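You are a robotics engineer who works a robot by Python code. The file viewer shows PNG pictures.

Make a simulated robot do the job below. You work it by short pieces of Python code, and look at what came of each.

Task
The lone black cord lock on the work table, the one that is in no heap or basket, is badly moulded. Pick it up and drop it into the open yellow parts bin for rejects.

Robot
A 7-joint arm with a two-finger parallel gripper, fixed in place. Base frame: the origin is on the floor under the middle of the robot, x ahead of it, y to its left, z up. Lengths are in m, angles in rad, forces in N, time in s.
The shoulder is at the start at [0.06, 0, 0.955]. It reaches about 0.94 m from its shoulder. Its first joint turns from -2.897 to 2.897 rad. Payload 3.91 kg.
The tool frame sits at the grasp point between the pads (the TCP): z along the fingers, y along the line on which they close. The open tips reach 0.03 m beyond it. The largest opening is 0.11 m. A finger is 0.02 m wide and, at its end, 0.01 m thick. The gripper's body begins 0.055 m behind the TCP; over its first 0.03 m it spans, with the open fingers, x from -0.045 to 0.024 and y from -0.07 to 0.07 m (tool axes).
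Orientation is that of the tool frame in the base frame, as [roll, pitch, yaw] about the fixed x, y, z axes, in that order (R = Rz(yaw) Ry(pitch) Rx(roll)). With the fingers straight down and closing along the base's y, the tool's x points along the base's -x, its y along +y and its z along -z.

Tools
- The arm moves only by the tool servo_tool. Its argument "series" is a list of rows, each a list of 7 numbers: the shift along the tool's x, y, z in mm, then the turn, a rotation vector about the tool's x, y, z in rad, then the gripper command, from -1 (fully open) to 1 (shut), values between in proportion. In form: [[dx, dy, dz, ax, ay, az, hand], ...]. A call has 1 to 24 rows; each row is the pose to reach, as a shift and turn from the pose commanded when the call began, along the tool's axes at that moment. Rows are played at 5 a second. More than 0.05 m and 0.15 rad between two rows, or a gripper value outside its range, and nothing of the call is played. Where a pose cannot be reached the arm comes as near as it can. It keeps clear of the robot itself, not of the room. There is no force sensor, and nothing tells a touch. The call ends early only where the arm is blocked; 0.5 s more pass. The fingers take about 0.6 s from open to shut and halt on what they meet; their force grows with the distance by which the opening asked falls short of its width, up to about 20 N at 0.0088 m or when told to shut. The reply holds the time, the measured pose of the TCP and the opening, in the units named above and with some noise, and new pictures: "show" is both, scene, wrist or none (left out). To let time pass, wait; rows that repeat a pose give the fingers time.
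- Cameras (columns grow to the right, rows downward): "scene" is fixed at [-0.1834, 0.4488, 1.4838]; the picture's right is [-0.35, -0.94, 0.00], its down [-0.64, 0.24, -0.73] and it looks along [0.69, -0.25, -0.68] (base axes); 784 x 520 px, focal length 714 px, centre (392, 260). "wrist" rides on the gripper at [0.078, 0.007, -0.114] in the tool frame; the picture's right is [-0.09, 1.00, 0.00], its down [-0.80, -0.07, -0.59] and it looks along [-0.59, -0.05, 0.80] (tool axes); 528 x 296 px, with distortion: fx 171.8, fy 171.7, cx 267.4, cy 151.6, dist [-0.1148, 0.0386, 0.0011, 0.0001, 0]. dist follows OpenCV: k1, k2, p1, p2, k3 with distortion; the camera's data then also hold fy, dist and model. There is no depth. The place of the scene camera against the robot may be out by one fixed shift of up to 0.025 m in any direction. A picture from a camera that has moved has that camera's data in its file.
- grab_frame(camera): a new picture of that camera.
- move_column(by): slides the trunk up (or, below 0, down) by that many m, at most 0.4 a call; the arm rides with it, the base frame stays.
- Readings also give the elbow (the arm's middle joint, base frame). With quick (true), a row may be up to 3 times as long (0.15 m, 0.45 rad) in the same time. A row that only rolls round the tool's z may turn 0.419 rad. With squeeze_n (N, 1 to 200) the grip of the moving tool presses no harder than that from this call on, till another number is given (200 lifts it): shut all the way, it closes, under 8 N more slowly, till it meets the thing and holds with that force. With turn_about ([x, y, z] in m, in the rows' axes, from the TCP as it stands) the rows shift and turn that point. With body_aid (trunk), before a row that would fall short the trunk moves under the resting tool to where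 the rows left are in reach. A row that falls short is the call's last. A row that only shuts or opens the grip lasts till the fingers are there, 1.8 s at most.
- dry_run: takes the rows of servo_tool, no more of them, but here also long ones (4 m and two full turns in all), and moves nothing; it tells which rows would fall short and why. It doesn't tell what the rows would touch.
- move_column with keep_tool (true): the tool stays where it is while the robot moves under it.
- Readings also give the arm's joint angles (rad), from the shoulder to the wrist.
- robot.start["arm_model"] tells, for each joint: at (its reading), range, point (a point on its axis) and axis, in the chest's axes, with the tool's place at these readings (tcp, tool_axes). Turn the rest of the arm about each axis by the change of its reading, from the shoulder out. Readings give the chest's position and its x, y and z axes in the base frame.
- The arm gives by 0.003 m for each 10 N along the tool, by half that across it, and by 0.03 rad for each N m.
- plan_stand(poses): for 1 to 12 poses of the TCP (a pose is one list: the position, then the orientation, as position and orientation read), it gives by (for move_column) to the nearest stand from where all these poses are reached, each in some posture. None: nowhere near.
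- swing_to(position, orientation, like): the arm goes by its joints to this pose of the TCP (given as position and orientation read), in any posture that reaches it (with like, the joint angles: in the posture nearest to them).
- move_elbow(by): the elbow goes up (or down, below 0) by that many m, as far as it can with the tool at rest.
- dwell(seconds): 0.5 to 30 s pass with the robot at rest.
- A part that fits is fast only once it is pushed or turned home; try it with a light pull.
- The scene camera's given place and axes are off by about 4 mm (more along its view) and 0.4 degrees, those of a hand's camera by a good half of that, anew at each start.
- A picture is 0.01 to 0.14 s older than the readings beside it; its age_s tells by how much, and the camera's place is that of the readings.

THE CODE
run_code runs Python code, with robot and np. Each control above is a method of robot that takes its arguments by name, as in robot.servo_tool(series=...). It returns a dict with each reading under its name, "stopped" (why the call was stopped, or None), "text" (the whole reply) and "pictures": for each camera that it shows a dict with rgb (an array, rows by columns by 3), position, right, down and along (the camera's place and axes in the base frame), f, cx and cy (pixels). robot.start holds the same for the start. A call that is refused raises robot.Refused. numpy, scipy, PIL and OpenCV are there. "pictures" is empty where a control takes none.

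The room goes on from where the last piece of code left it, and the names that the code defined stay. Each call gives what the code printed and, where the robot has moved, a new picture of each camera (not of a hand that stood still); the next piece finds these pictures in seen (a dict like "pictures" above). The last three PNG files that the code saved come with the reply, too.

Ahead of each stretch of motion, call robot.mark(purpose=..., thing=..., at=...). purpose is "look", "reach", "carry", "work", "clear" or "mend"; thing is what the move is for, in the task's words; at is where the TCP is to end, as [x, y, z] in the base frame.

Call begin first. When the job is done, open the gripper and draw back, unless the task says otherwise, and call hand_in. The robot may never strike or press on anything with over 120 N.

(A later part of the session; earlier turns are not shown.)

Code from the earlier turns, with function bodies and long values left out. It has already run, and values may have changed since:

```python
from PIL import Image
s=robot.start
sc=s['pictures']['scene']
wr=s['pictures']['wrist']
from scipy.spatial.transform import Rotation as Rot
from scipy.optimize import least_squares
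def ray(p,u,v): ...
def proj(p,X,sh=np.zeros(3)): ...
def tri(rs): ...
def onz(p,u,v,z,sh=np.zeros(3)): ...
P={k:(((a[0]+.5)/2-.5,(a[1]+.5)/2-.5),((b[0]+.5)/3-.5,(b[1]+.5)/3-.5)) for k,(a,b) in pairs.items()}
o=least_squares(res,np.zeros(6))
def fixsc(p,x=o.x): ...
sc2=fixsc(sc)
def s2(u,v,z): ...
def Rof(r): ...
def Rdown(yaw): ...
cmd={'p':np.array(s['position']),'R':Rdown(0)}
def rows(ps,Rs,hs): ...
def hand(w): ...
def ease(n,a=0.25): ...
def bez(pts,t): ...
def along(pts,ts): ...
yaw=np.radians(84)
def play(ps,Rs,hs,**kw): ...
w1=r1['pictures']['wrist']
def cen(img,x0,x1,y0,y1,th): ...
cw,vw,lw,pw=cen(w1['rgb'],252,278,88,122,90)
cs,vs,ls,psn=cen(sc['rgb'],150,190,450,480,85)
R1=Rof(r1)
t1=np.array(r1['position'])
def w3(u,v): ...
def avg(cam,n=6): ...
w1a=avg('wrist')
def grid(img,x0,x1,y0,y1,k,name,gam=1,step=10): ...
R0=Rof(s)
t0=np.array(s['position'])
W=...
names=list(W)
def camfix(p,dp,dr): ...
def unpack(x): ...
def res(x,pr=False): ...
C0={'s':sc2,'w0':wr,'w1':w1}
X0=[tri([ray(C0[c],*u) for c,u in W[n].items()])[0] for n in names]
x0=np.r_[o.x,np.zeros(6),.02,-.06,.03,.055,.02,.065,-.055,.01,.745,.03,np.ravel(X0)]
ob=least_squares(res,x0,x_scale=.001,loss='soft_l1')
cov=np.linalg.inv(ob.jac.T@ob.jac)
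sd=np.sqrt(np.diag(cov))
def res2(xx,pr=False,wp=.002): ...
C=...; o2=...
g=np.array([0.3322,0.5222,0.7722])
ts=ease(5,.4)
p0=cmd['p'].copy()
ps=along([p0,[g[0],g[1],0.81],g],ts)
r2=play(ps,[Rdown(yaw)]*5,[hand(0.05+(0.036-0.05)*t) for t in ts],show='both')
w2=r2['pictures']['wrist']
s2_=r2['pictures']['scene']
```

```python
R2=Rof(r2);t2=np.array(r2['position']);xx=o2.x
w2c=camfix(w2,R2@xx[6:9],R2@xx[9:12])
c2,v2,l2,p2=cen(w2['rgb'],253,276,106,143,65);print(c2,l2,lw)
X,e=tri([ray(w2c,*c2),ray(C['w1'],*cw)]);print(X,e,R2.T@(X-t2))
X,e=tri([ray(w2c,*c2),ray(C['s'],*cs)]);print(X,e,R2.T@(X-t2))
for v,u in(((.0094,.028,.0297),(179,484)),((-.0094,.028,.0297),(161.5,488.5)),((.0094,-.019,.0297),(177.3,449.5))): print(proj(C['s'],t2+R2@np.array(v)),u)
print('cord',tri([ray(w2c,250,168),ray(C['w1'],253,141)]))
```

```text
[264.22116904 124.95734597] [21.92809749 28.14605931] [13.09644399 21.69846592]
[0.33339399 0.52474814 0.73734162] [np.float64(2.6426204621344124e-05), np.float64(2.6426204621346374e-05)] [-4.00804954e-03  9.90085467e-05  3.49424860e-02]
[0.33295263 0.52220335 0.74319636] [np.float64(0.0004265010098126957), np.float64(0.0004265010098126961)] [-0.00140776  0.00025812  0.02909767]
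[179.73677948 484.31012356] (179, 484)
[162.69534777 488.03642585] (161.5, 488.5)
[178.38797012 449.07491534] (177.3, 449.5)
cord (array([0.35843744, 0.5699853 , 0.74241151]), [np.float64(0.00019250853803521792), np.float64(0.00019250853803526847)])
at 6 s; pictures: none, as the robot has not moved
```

```python
w2a=avg('wrist');s2a=avg('scene')
c2,v2,l2,p2=cen(w2a['rgb'],255,275,106,143,55);print(c2,l2)
for nm,im,u in(('w1',w1a,264),('w2',w2a,265)):
    print(nm,[(v,int(im['rgb'][v,u-2:u+3].mean())) for v in range(90,145)])
print([(u,int(w1a['rgb'][103:108,u].mean())) for u in range(254,276)])
print([(u,int(w2a['rgb'][122:128,u].mean())) for u in range(252,278)])
# cord curves
def ridge_w(im,us,v0,v1):
    out=[]
    for u in us:
        a=im['rgb'][v0:v1,u-1:u+2].astype(float).mean(1);q=a[:,1]-a[:,2]*.5-a[:,0]*.5;q-=np.median(q);q=np.clip(q,0,None)**2
        out.append((u,v0+(q*np.arange(len(q))).sum()/q.sum()))
    return out
def ridge_s(im,vs):
    out=[]
    for v in vs:
        u0=int(np.interp(v,[444,455,470,487,515],[129.5,124.7,121.3,118.3,112]))-5
        a=im['rgb'][v-1:v+2,u0:u0+12].astype(float).mean(0);q=a[:,1]-a[:,2]*.5-a[:,0]*.5;q-=np.median(q);q=np.clip(q,0,None)**2
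        out.append((u0+(q*np.arange(len(q))).sum()/q.sum(),v))
    return out
rw=ridge_w(w1a,range(243,292,4),133,150);rs=ridge_s(sc,range(448,516,5))
for z in(.734,.737,.74,.743):
    A=np.array([onz(C['w1'],u,v,z) for u,v in rw]);B=np.array([onz(C['s'],u,v,z) for u,v in rs])[::-1]
    print(z,(A[:,1]-np.interp(A[:,0],B[:,0],B[:,1])).mean().round(4))
grid(w2a['rgb'],210,320,90,180,11,'a.png',.6)
```

```text
[0. 0. 0.] [1.38777878e-17 0.00000000e+00 0.00000000e+00]
[0.00000000e+00 5.55111512e-17 2.22044605e-16] [0.00000000e+00 5.55111512e-17 0.00000000e+00]
[265.23385301 125.42093541] [16.59331458 27.40011079]
w1 [(90, 109), (91, 106), (92, 103), (93, 95), (94, 80), (95, 51), (96, 29), (97, 33), (98, 32), (99, 27), (100, 32), (101, 35), (102, 34), (103, 35), (104, 36), (105, 35), (106, 30), (107, 25), (108, 33), (109, 39), (110, 40), (111, 39), (112, 36), (113, 36), (114, 33), (115, 32), (116, 50), (117, 79), (118, 114), (119, 132), (120, 135), (121, 137), (122, 139), (123, 140), (124, 142), (125, 144), (126, 146), (127, 149), (128, 152), (129, 154), (130, 157), (131, 158), (132, 160), (133, 161), (134, 163), (135, 164), (136, 166), (137, 167), (138, 169), (139, 170), (140, 165), (141, 130), (142, 126), (143, 166), (144, 178)]
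w2 [(90, 98), (91, 97), (92, 97), (93, 96), (94, 94), (95, 93), (96, 93), (97, 92), (98, 91), (99, 90), (100, 89), (101, 89), (102, 88), (103, 87), (104, 84), (105, 82), (106, 79), (107, 76), (108, 73), (109, 71), (110, 69), (111, 53), (112, 32), (113, 20), (114, 23), (115, 35), (116, 30), (117, 23), (118, 24), (119, 28), (120, 32), (121, 30), (122, 27), (123, 27), (124, 28), (125, 31), (126, 31), (127, 26), (128, 15), (129, 19), (130, 32), (131, 33), (132, 33), (133, 32), (134, 31), (135, 29), (136, 28), (137, 26), (138, 24), (139, 35), (140, 54), (141, 84), (142, 102), (143, 103), (144, 104)]
[(254, 103), (255, 102), (256, 99), (257, 90), (258, 71), (259, 44), (260, 29), (261, 22), (262, 17), (263, 17), (264, 27), (265, 46), (266, 55), (267, 34), (268, 21), (269, 20), (270, 42), (271, 71), (272, 102), (273, 113), (274, 113), (275, 118)]
[(252, 60), (253, 58), (254, 56), (255, 56), (256, 53), (257, 39), (258, 25), (259, 13), (260, 13), (261, 14), (262, 12), (263, 12), (264, 15), (265, 26), (266, 39), (267, 51), (268, 42), (269, 20), (270, 14), (271, 15), (272, 18), (273, 33), (274, 52), (275, 47), (276, 42), (277, 41)]
0.734 0.0023
0.737 0.0015
0.74 0.0006
0.743 -0.0003
at 6 s; pictures: a.png
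```

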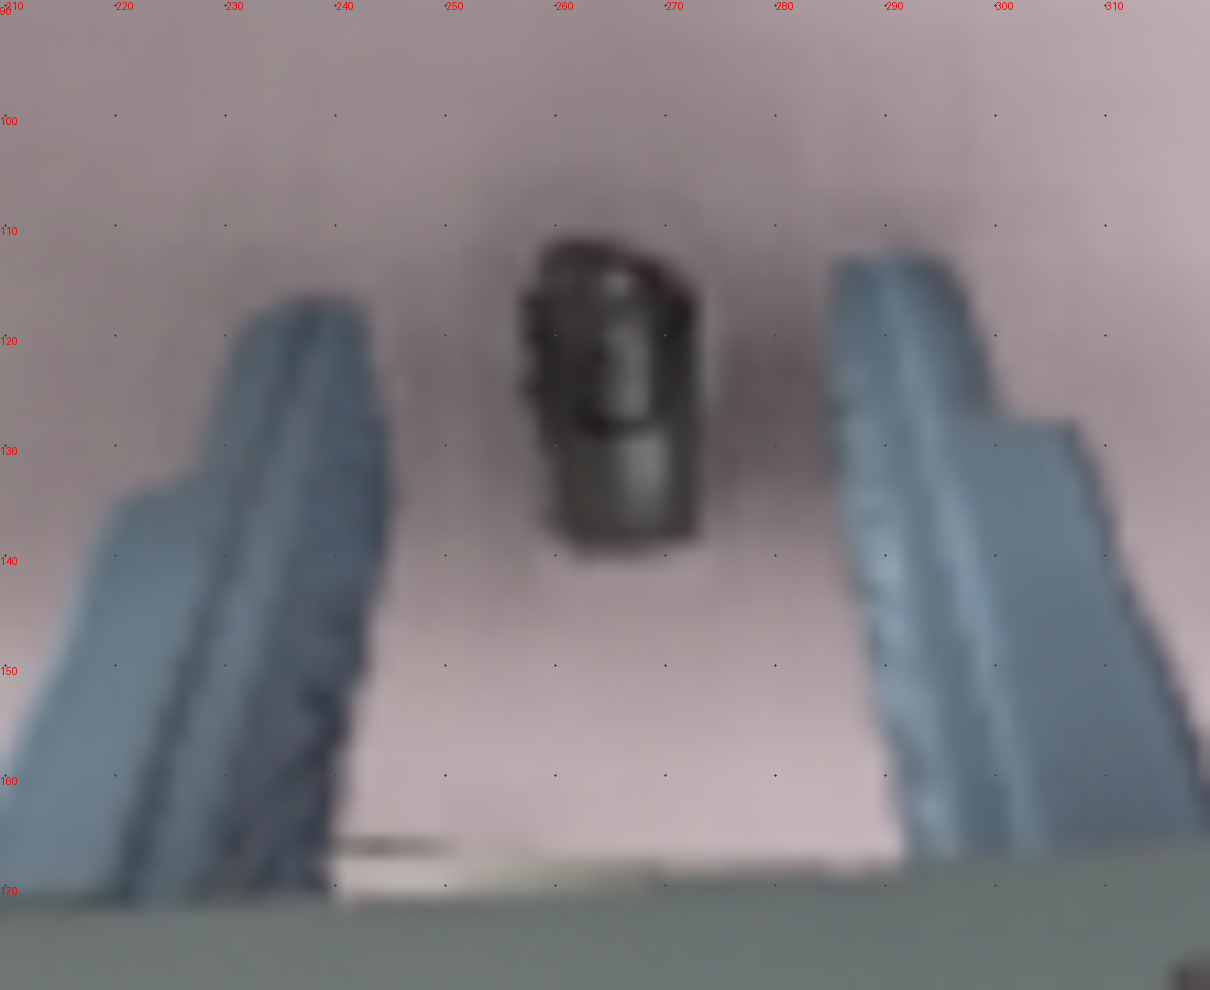

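```python
g2=cmd['p']+[0,0,-0.0015]
robot.mark(purpose='reach',thing='lone black cord lock',at=g2.tolist())
r3=play([g2,g2],[Rdown(yaw)]*2,[hand(0.026),1],squeeze_n=14,show='both')
grid(r3['pictures']['wrist']['rgb'],210,320,90,180,11,'a.png',.6)
```

```text
time: 6.8
position: [0.3332, 0.5215, 0.7695]
orientation: [-3.14, -0.003, -1.674]
opening: 0.0143
joint angles: [-0.817, 0.874, 0.429, 1.482, -0.431, 0.883, -0.082]
elbow: [0.2619, 0.2391, 1.1726]
joints allow a turn about the tool's z of: [4.014, -3.316]
trunk travel left (down, up): [-0.4, 0.21]
chest position: [0.0003, 0.0015, 0.9542]
chest axes: [[1.0, 0.0, 0.0], [0.0, 1.0, -0.0002], [0.0, 0.0002, 1.0]]
at 7 s; pictures: scene, wrist, a.png
```

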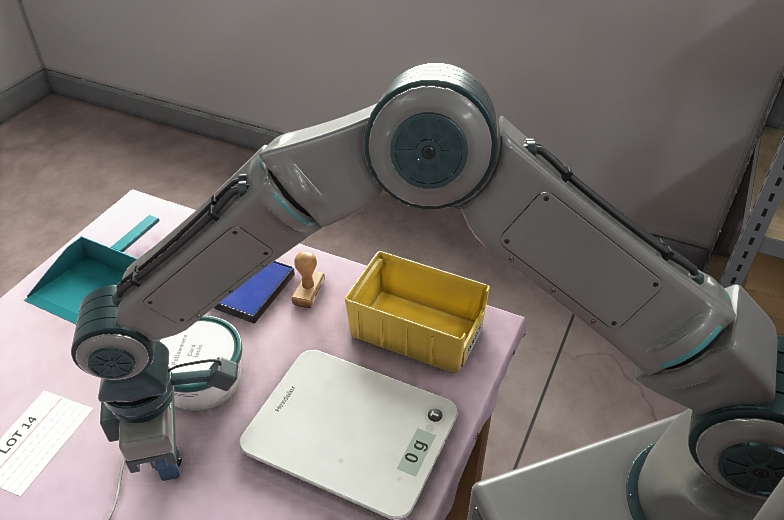

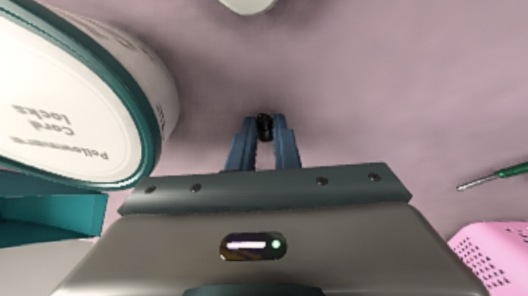

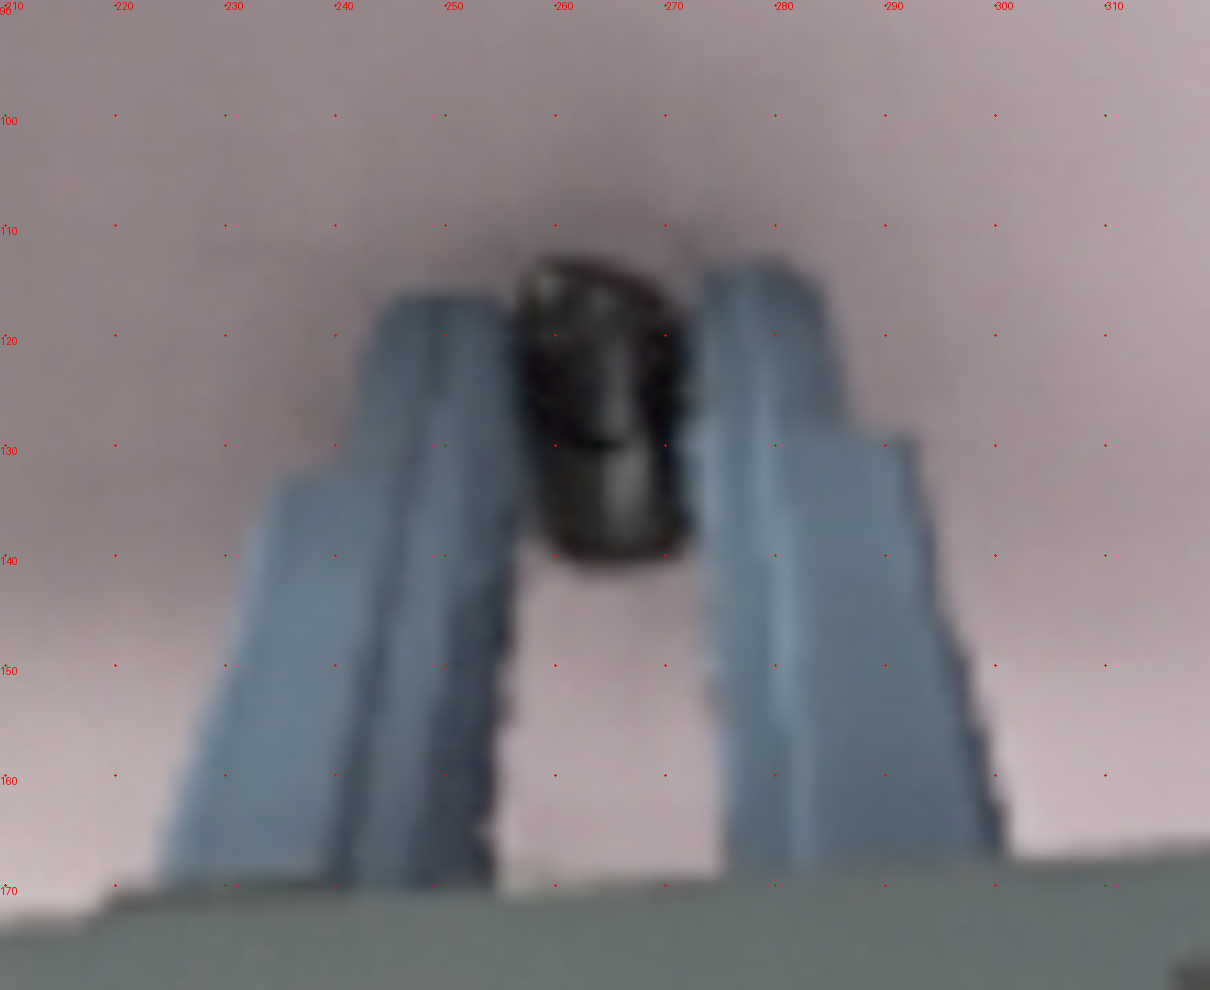

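```python
Xs=o2.x[22:-1].reshape(-1,3);B={n:Xs[names.index(n)] for n in('binFL','binFR','binNL')};print(B)
bc=(B['binFR']+B['binNL'])/2;print(bc)
gb=np.array([bc[0],bc[1],0.806])
p0=cmd['p'].copy()
ctrl=[p0,p0+[0,0,.13],[p0[0]+.01,p0[1]-.05,.93],[gb[0]-.01,gb[1]+.04,.93],gb+[0,0,.15],gb]
ts=ease(17,.25);psb=along(ctrl,ts)
ul=(B['binFL']-B['binFR'])[:2];ul/=np.linalg.norm(ul);uw=np.array([-ul[1],ul[0]])
for p in psb: print(p.round(3),'tips',round(p[2]-.03,3),'tub gap',round(np.hypot(p[0]-.44,p[1]-.467)-.06,3),'bin',((p[:2]-bc[:2])@np.c_[ul,uw]).round(3))
print(np.linalg.norm(np.diff(np.array([p0]+psb),axis=0),axis=1).round(3))
print(robot.dry_run(series=rows(psb,[Rdown(yaw)]*17,[1]*17))['text'])
```

```text
{'binFL': array([0.52228543, 0.19857781, 0.81534593]), 'binFR': array([0.40841051, 0.08511718, 0.81794823]), 'binNL': array([0.45240954, 0.26810008, 0.81451989])}
[0.43041002 0.17660863 0.81623406]
[0.332 0.522 0.776] tips 0.746 tub gap 0.061 bin [0.174 0.314]
[0.332 0.522 0.79 ] tips 0.76 tub gap 0.061 bin [0.174 0.314]
[0.333 0.519 0.814] tips 0.784 tub gap 0.059 bin [0.173 0.311]
[0.336 0.508 0.846] tips 0.816 tub gap 0.052 bin [0.167 0.302]
[0.343 0.482 0.877] tips 0.847 tub gap 0.039 bin [0.154 0.279]
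[0.352 0.448 0.897] tips 0.867 tub gap 0.03 bin [0.136 0.248]
[0.363 0.41  0.909] tips 0.879 tub gap 0.036 bin [0.117 0.213]
[0.374 0.372 0.917] tips 0.887 tub gap 0.056 bin [0.098 0.178]
[0.385 0.333 0.922] tips 0.892 tub gap 0.085 bin [0.078 0.142]
[0.397 0.293 0.923] tips 0.893 tub gap 0.119 bin [0.058 0.106]
[0.408 0.254 0.92 ] tips 0.89 tub gap 0.155 bin [0.039 0.07 ]
[0.419 0.216 0.909] tips 0.879 tub gap 0.192 bin [0.02  0.036]
[0.427 0.188 0.882] tips 0.852 tub gap 0.219 bin [0.006 0.01 ]
[0.43  0.179 0.849] tips 0.819 tub gap 0.228 bin [0.001 0.002]
[0.43  0.177 0.825] tips 0.795 tub gap 0.23 bin [0. 0.]
[0.43  0.177 0.811] tips 0.781 tub gap 0.231 bin [0. 0.]
[0.43  0.177 0.806] tips 0.776 tub gap 0.231 bin [0. 0.]
[0.005 0.015 0.024 0.034 0.04  0.041 0.041 0.041 0.041 0.041 0.041 0.041
 0.04  0.034 0.024 0.014 0.005]
every row is in reach
at 7 s; pictures: scene, wrist
```

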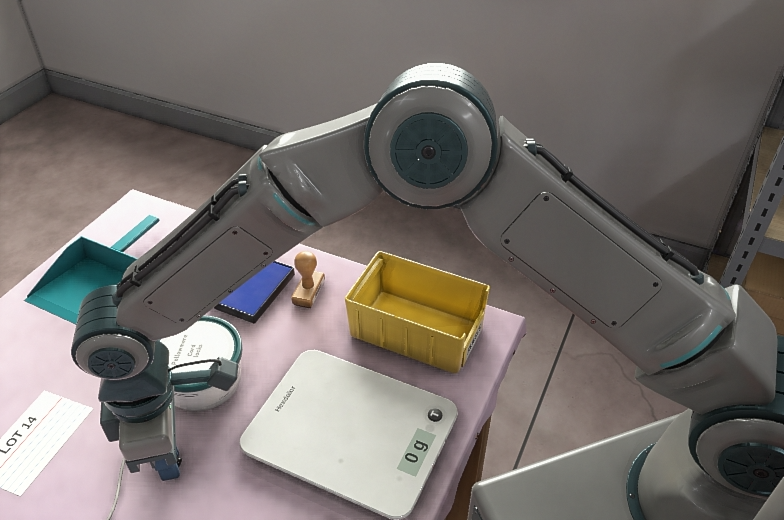

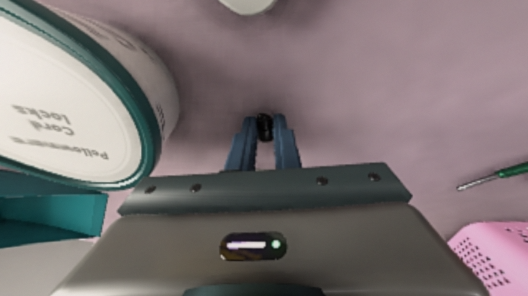

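```python
robot.mark(purpose='carry',thing='lone black cord lock',at=gb.tolist())
r4=play(psb,[Rdown(yaw)]*17,[1]*17,show='both')
Image.fromarray(r4['pictures']['wrist']['rgb']).resize((1584,888),Image.LANCZOS).save('wr.png')
```

```text
time: 10.7
position: [0.4305, 0.176, 0.8044]
orientation: [-3.139, -0.001, -1.674]
opening: 0.0143
joint angles: [-0.124, 0.45, 0.379, 2.152, -0.297, 0.588, -0.75]
elbow: [0.253, 0.0394, 1.2808]
joints allow a turn about the tool's z of: [5.061, -2.967]
trunk travel left (down, up): [-0.4, 0.21]
chest position: [0.0003, 0.0014, 0.9542]
chest axes: [[1.0, 0.0, 0.0], [0.0, 1.0, -0.0001], [0.0, 0.0001, 1.0]]
at 11 s; pictures: scene, wrist, wr.png
```

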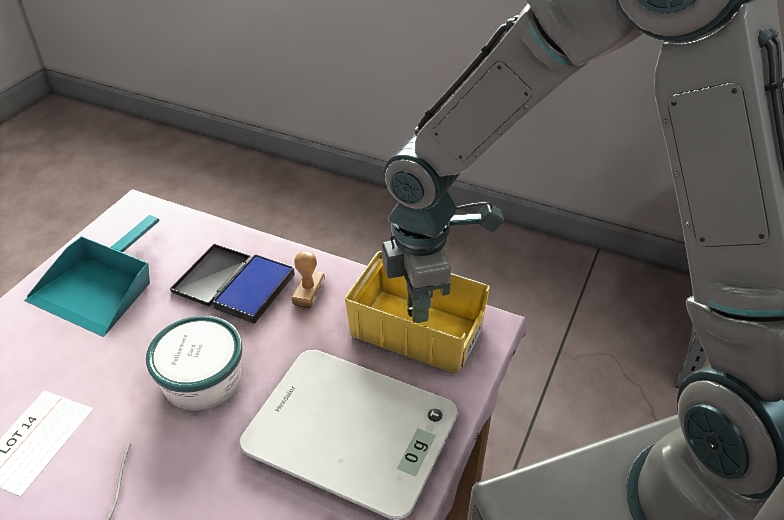

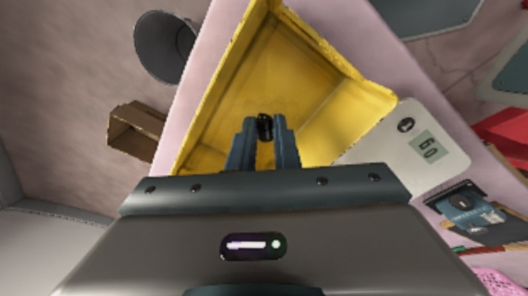

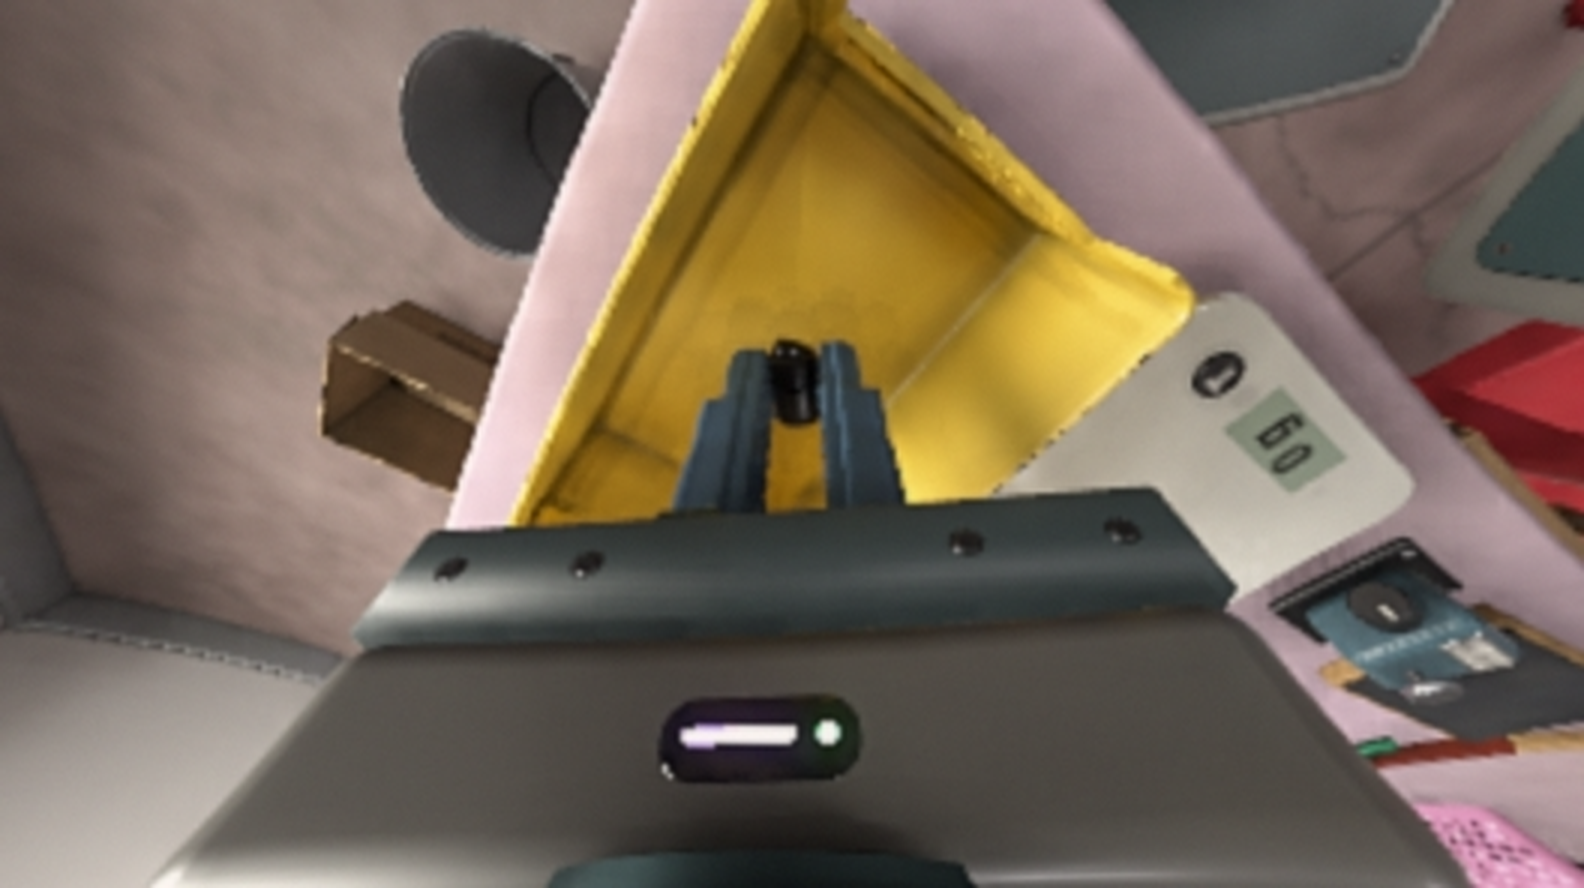

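```python
up=gb+[0,0,0.15]
robot.mark(purpose='clear',thing='lone black cord lock',at=up.tolist())
ts=ease(7,.35);pu=[gb]+[gb+(up-gb)*t for t in ts]
hs=[hand(0.032)]+[hand(np.interp(p[2],[0.87,0.95],[0.032,0.11])) for p in pu[1:]]
hs=[float(np.clip(h,-1,1)) for h in hs]
r5=play(pu,[Rdown(yaw)]*len(pu),hs,show='both')
Image.fromarray(r5['pictures']['wrist']['rgb']).resize((1584,888),Image.LANCZOS).save('wr.png')
Image.fromarray(r5['pictures']['scene']['rgb']).resize((1568,1040),Image.LANCZOS).save('sc.png')
```

```text
time: 13.0
position: [0.431, 0.1755, 0.9555]
orientation: [-3.138, 0.0, -1.676]
opening: 0.1092
joint angles: [-0.016, 0.178, 0.476, 2.002, -0.101, 0.983, -0.925]
elbow: [0.1602, 0.0219, 1.3211]
joints allow a turn about the tool's z of: [4.014, -3.142]
trunk travel left (down, up): [-0.4, 0.21]
chest position: [0.0004, 0.0014, 0.9542]
chest axes: [[1.0, 0.0, -0.0001], [0.0, 1.0, -0.0001], [0.0001, 0.0001, 1.0]]
at 13 s; pictures: scene, wrist, wr.png, sc.png
```

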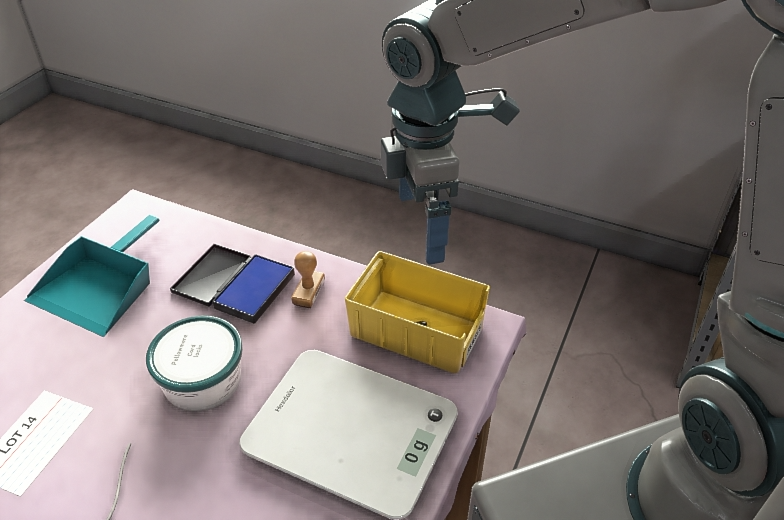

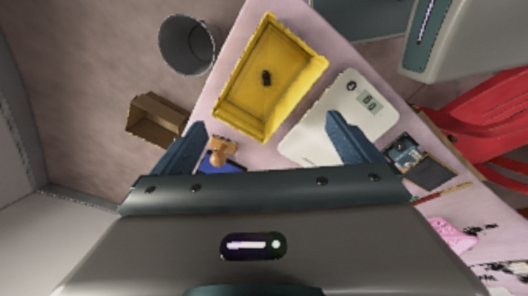

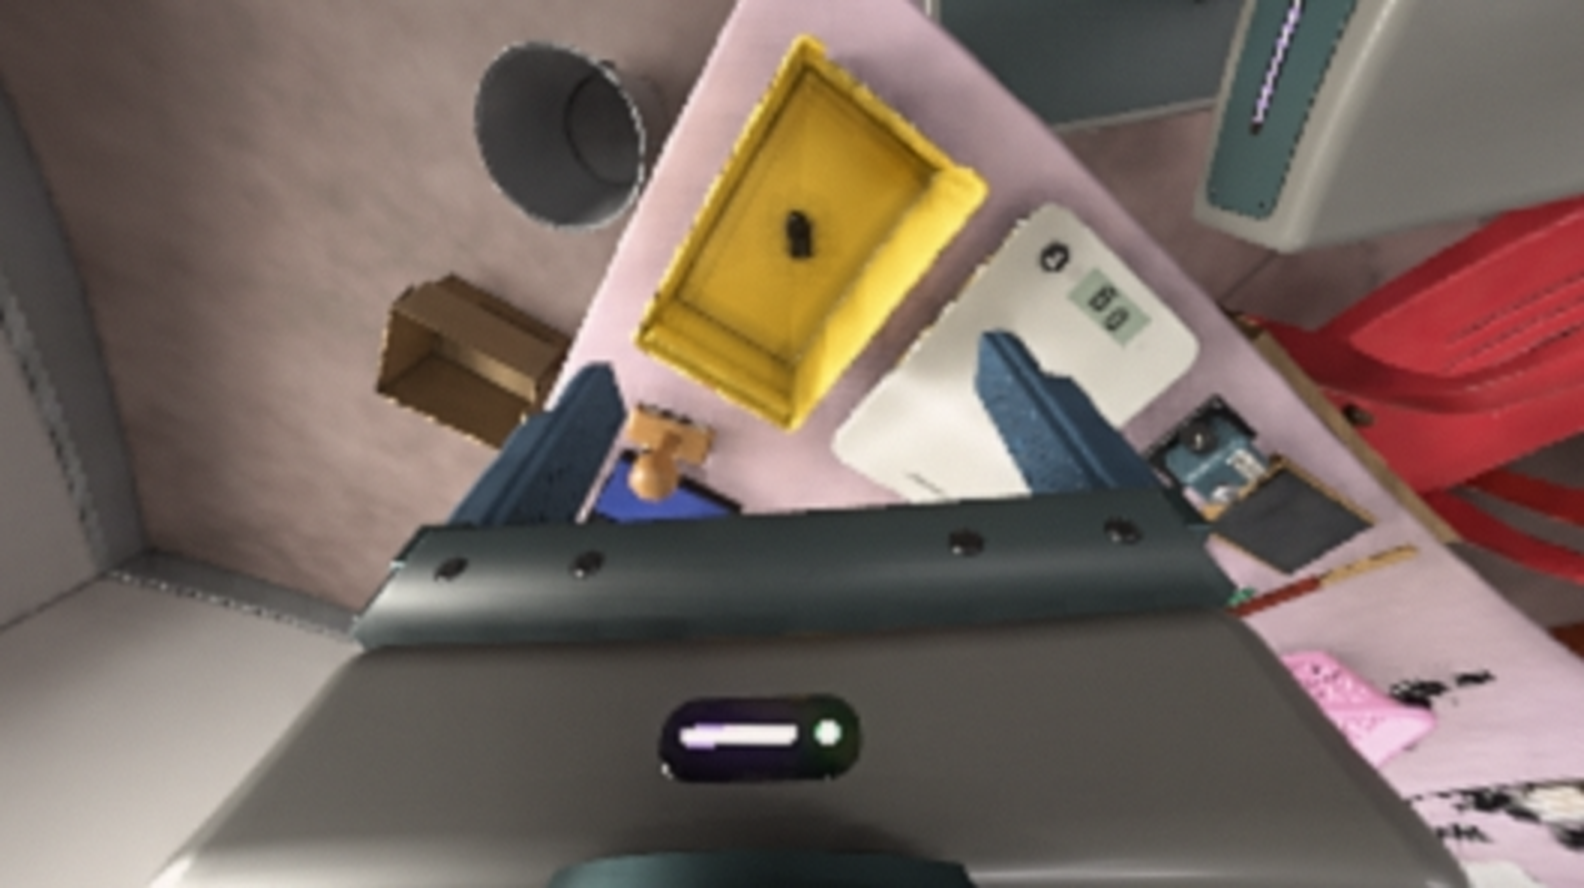

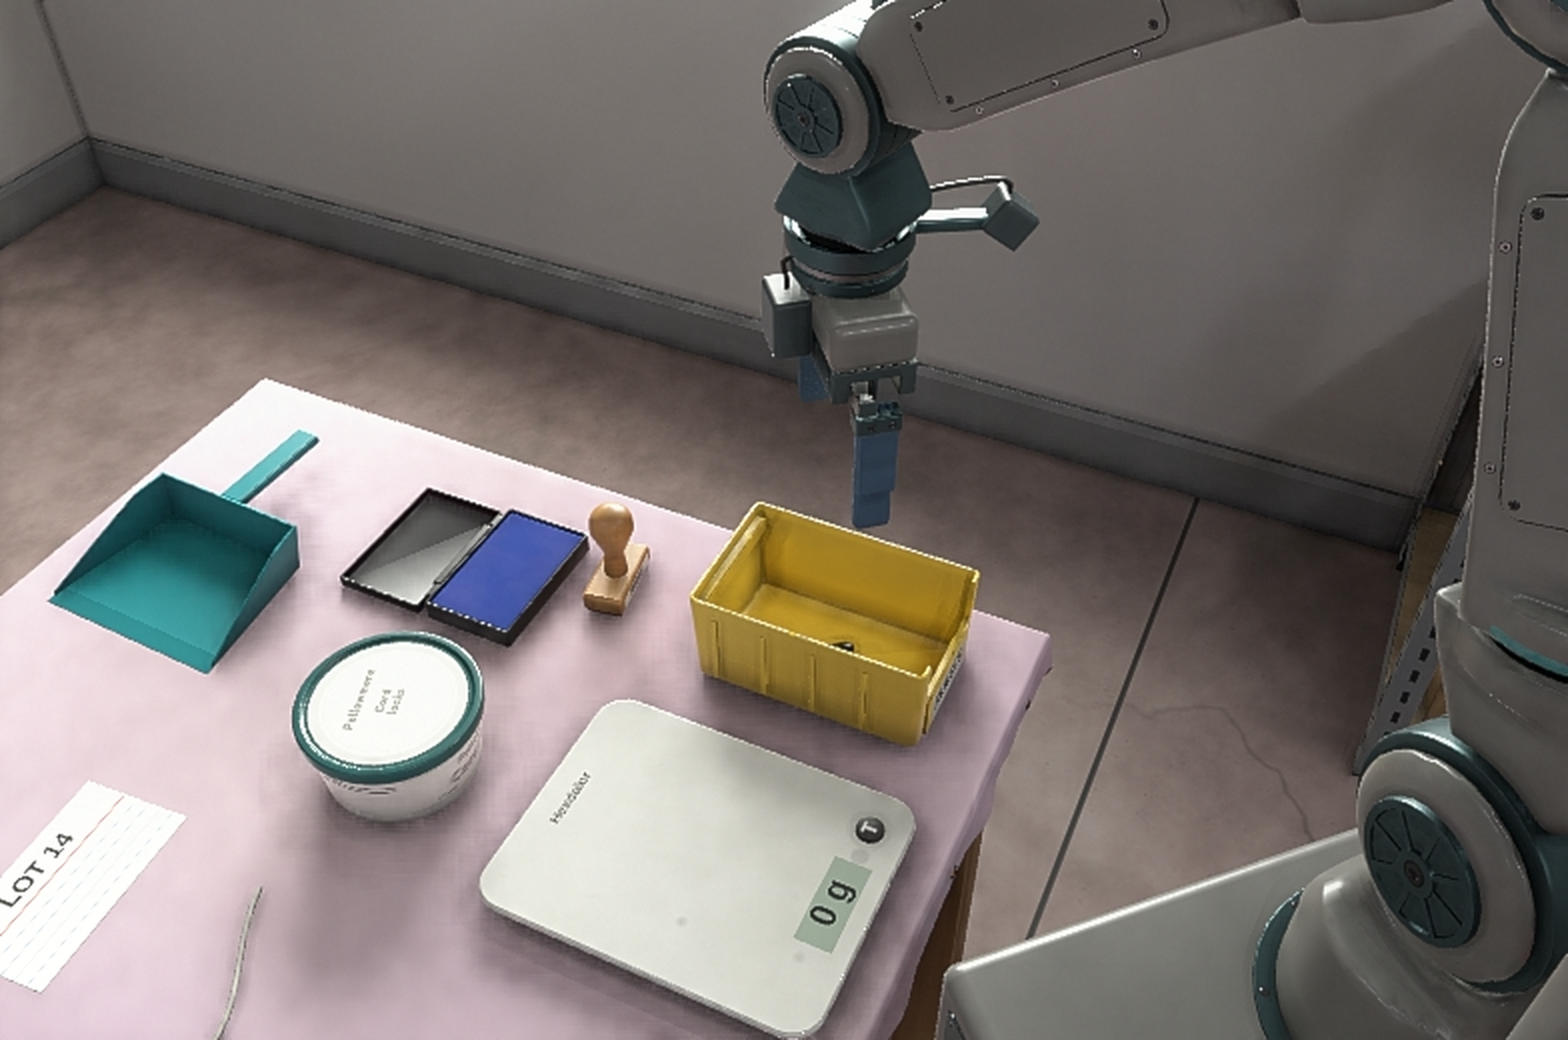

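Request:
hand_in()

```text
Handed in.
```

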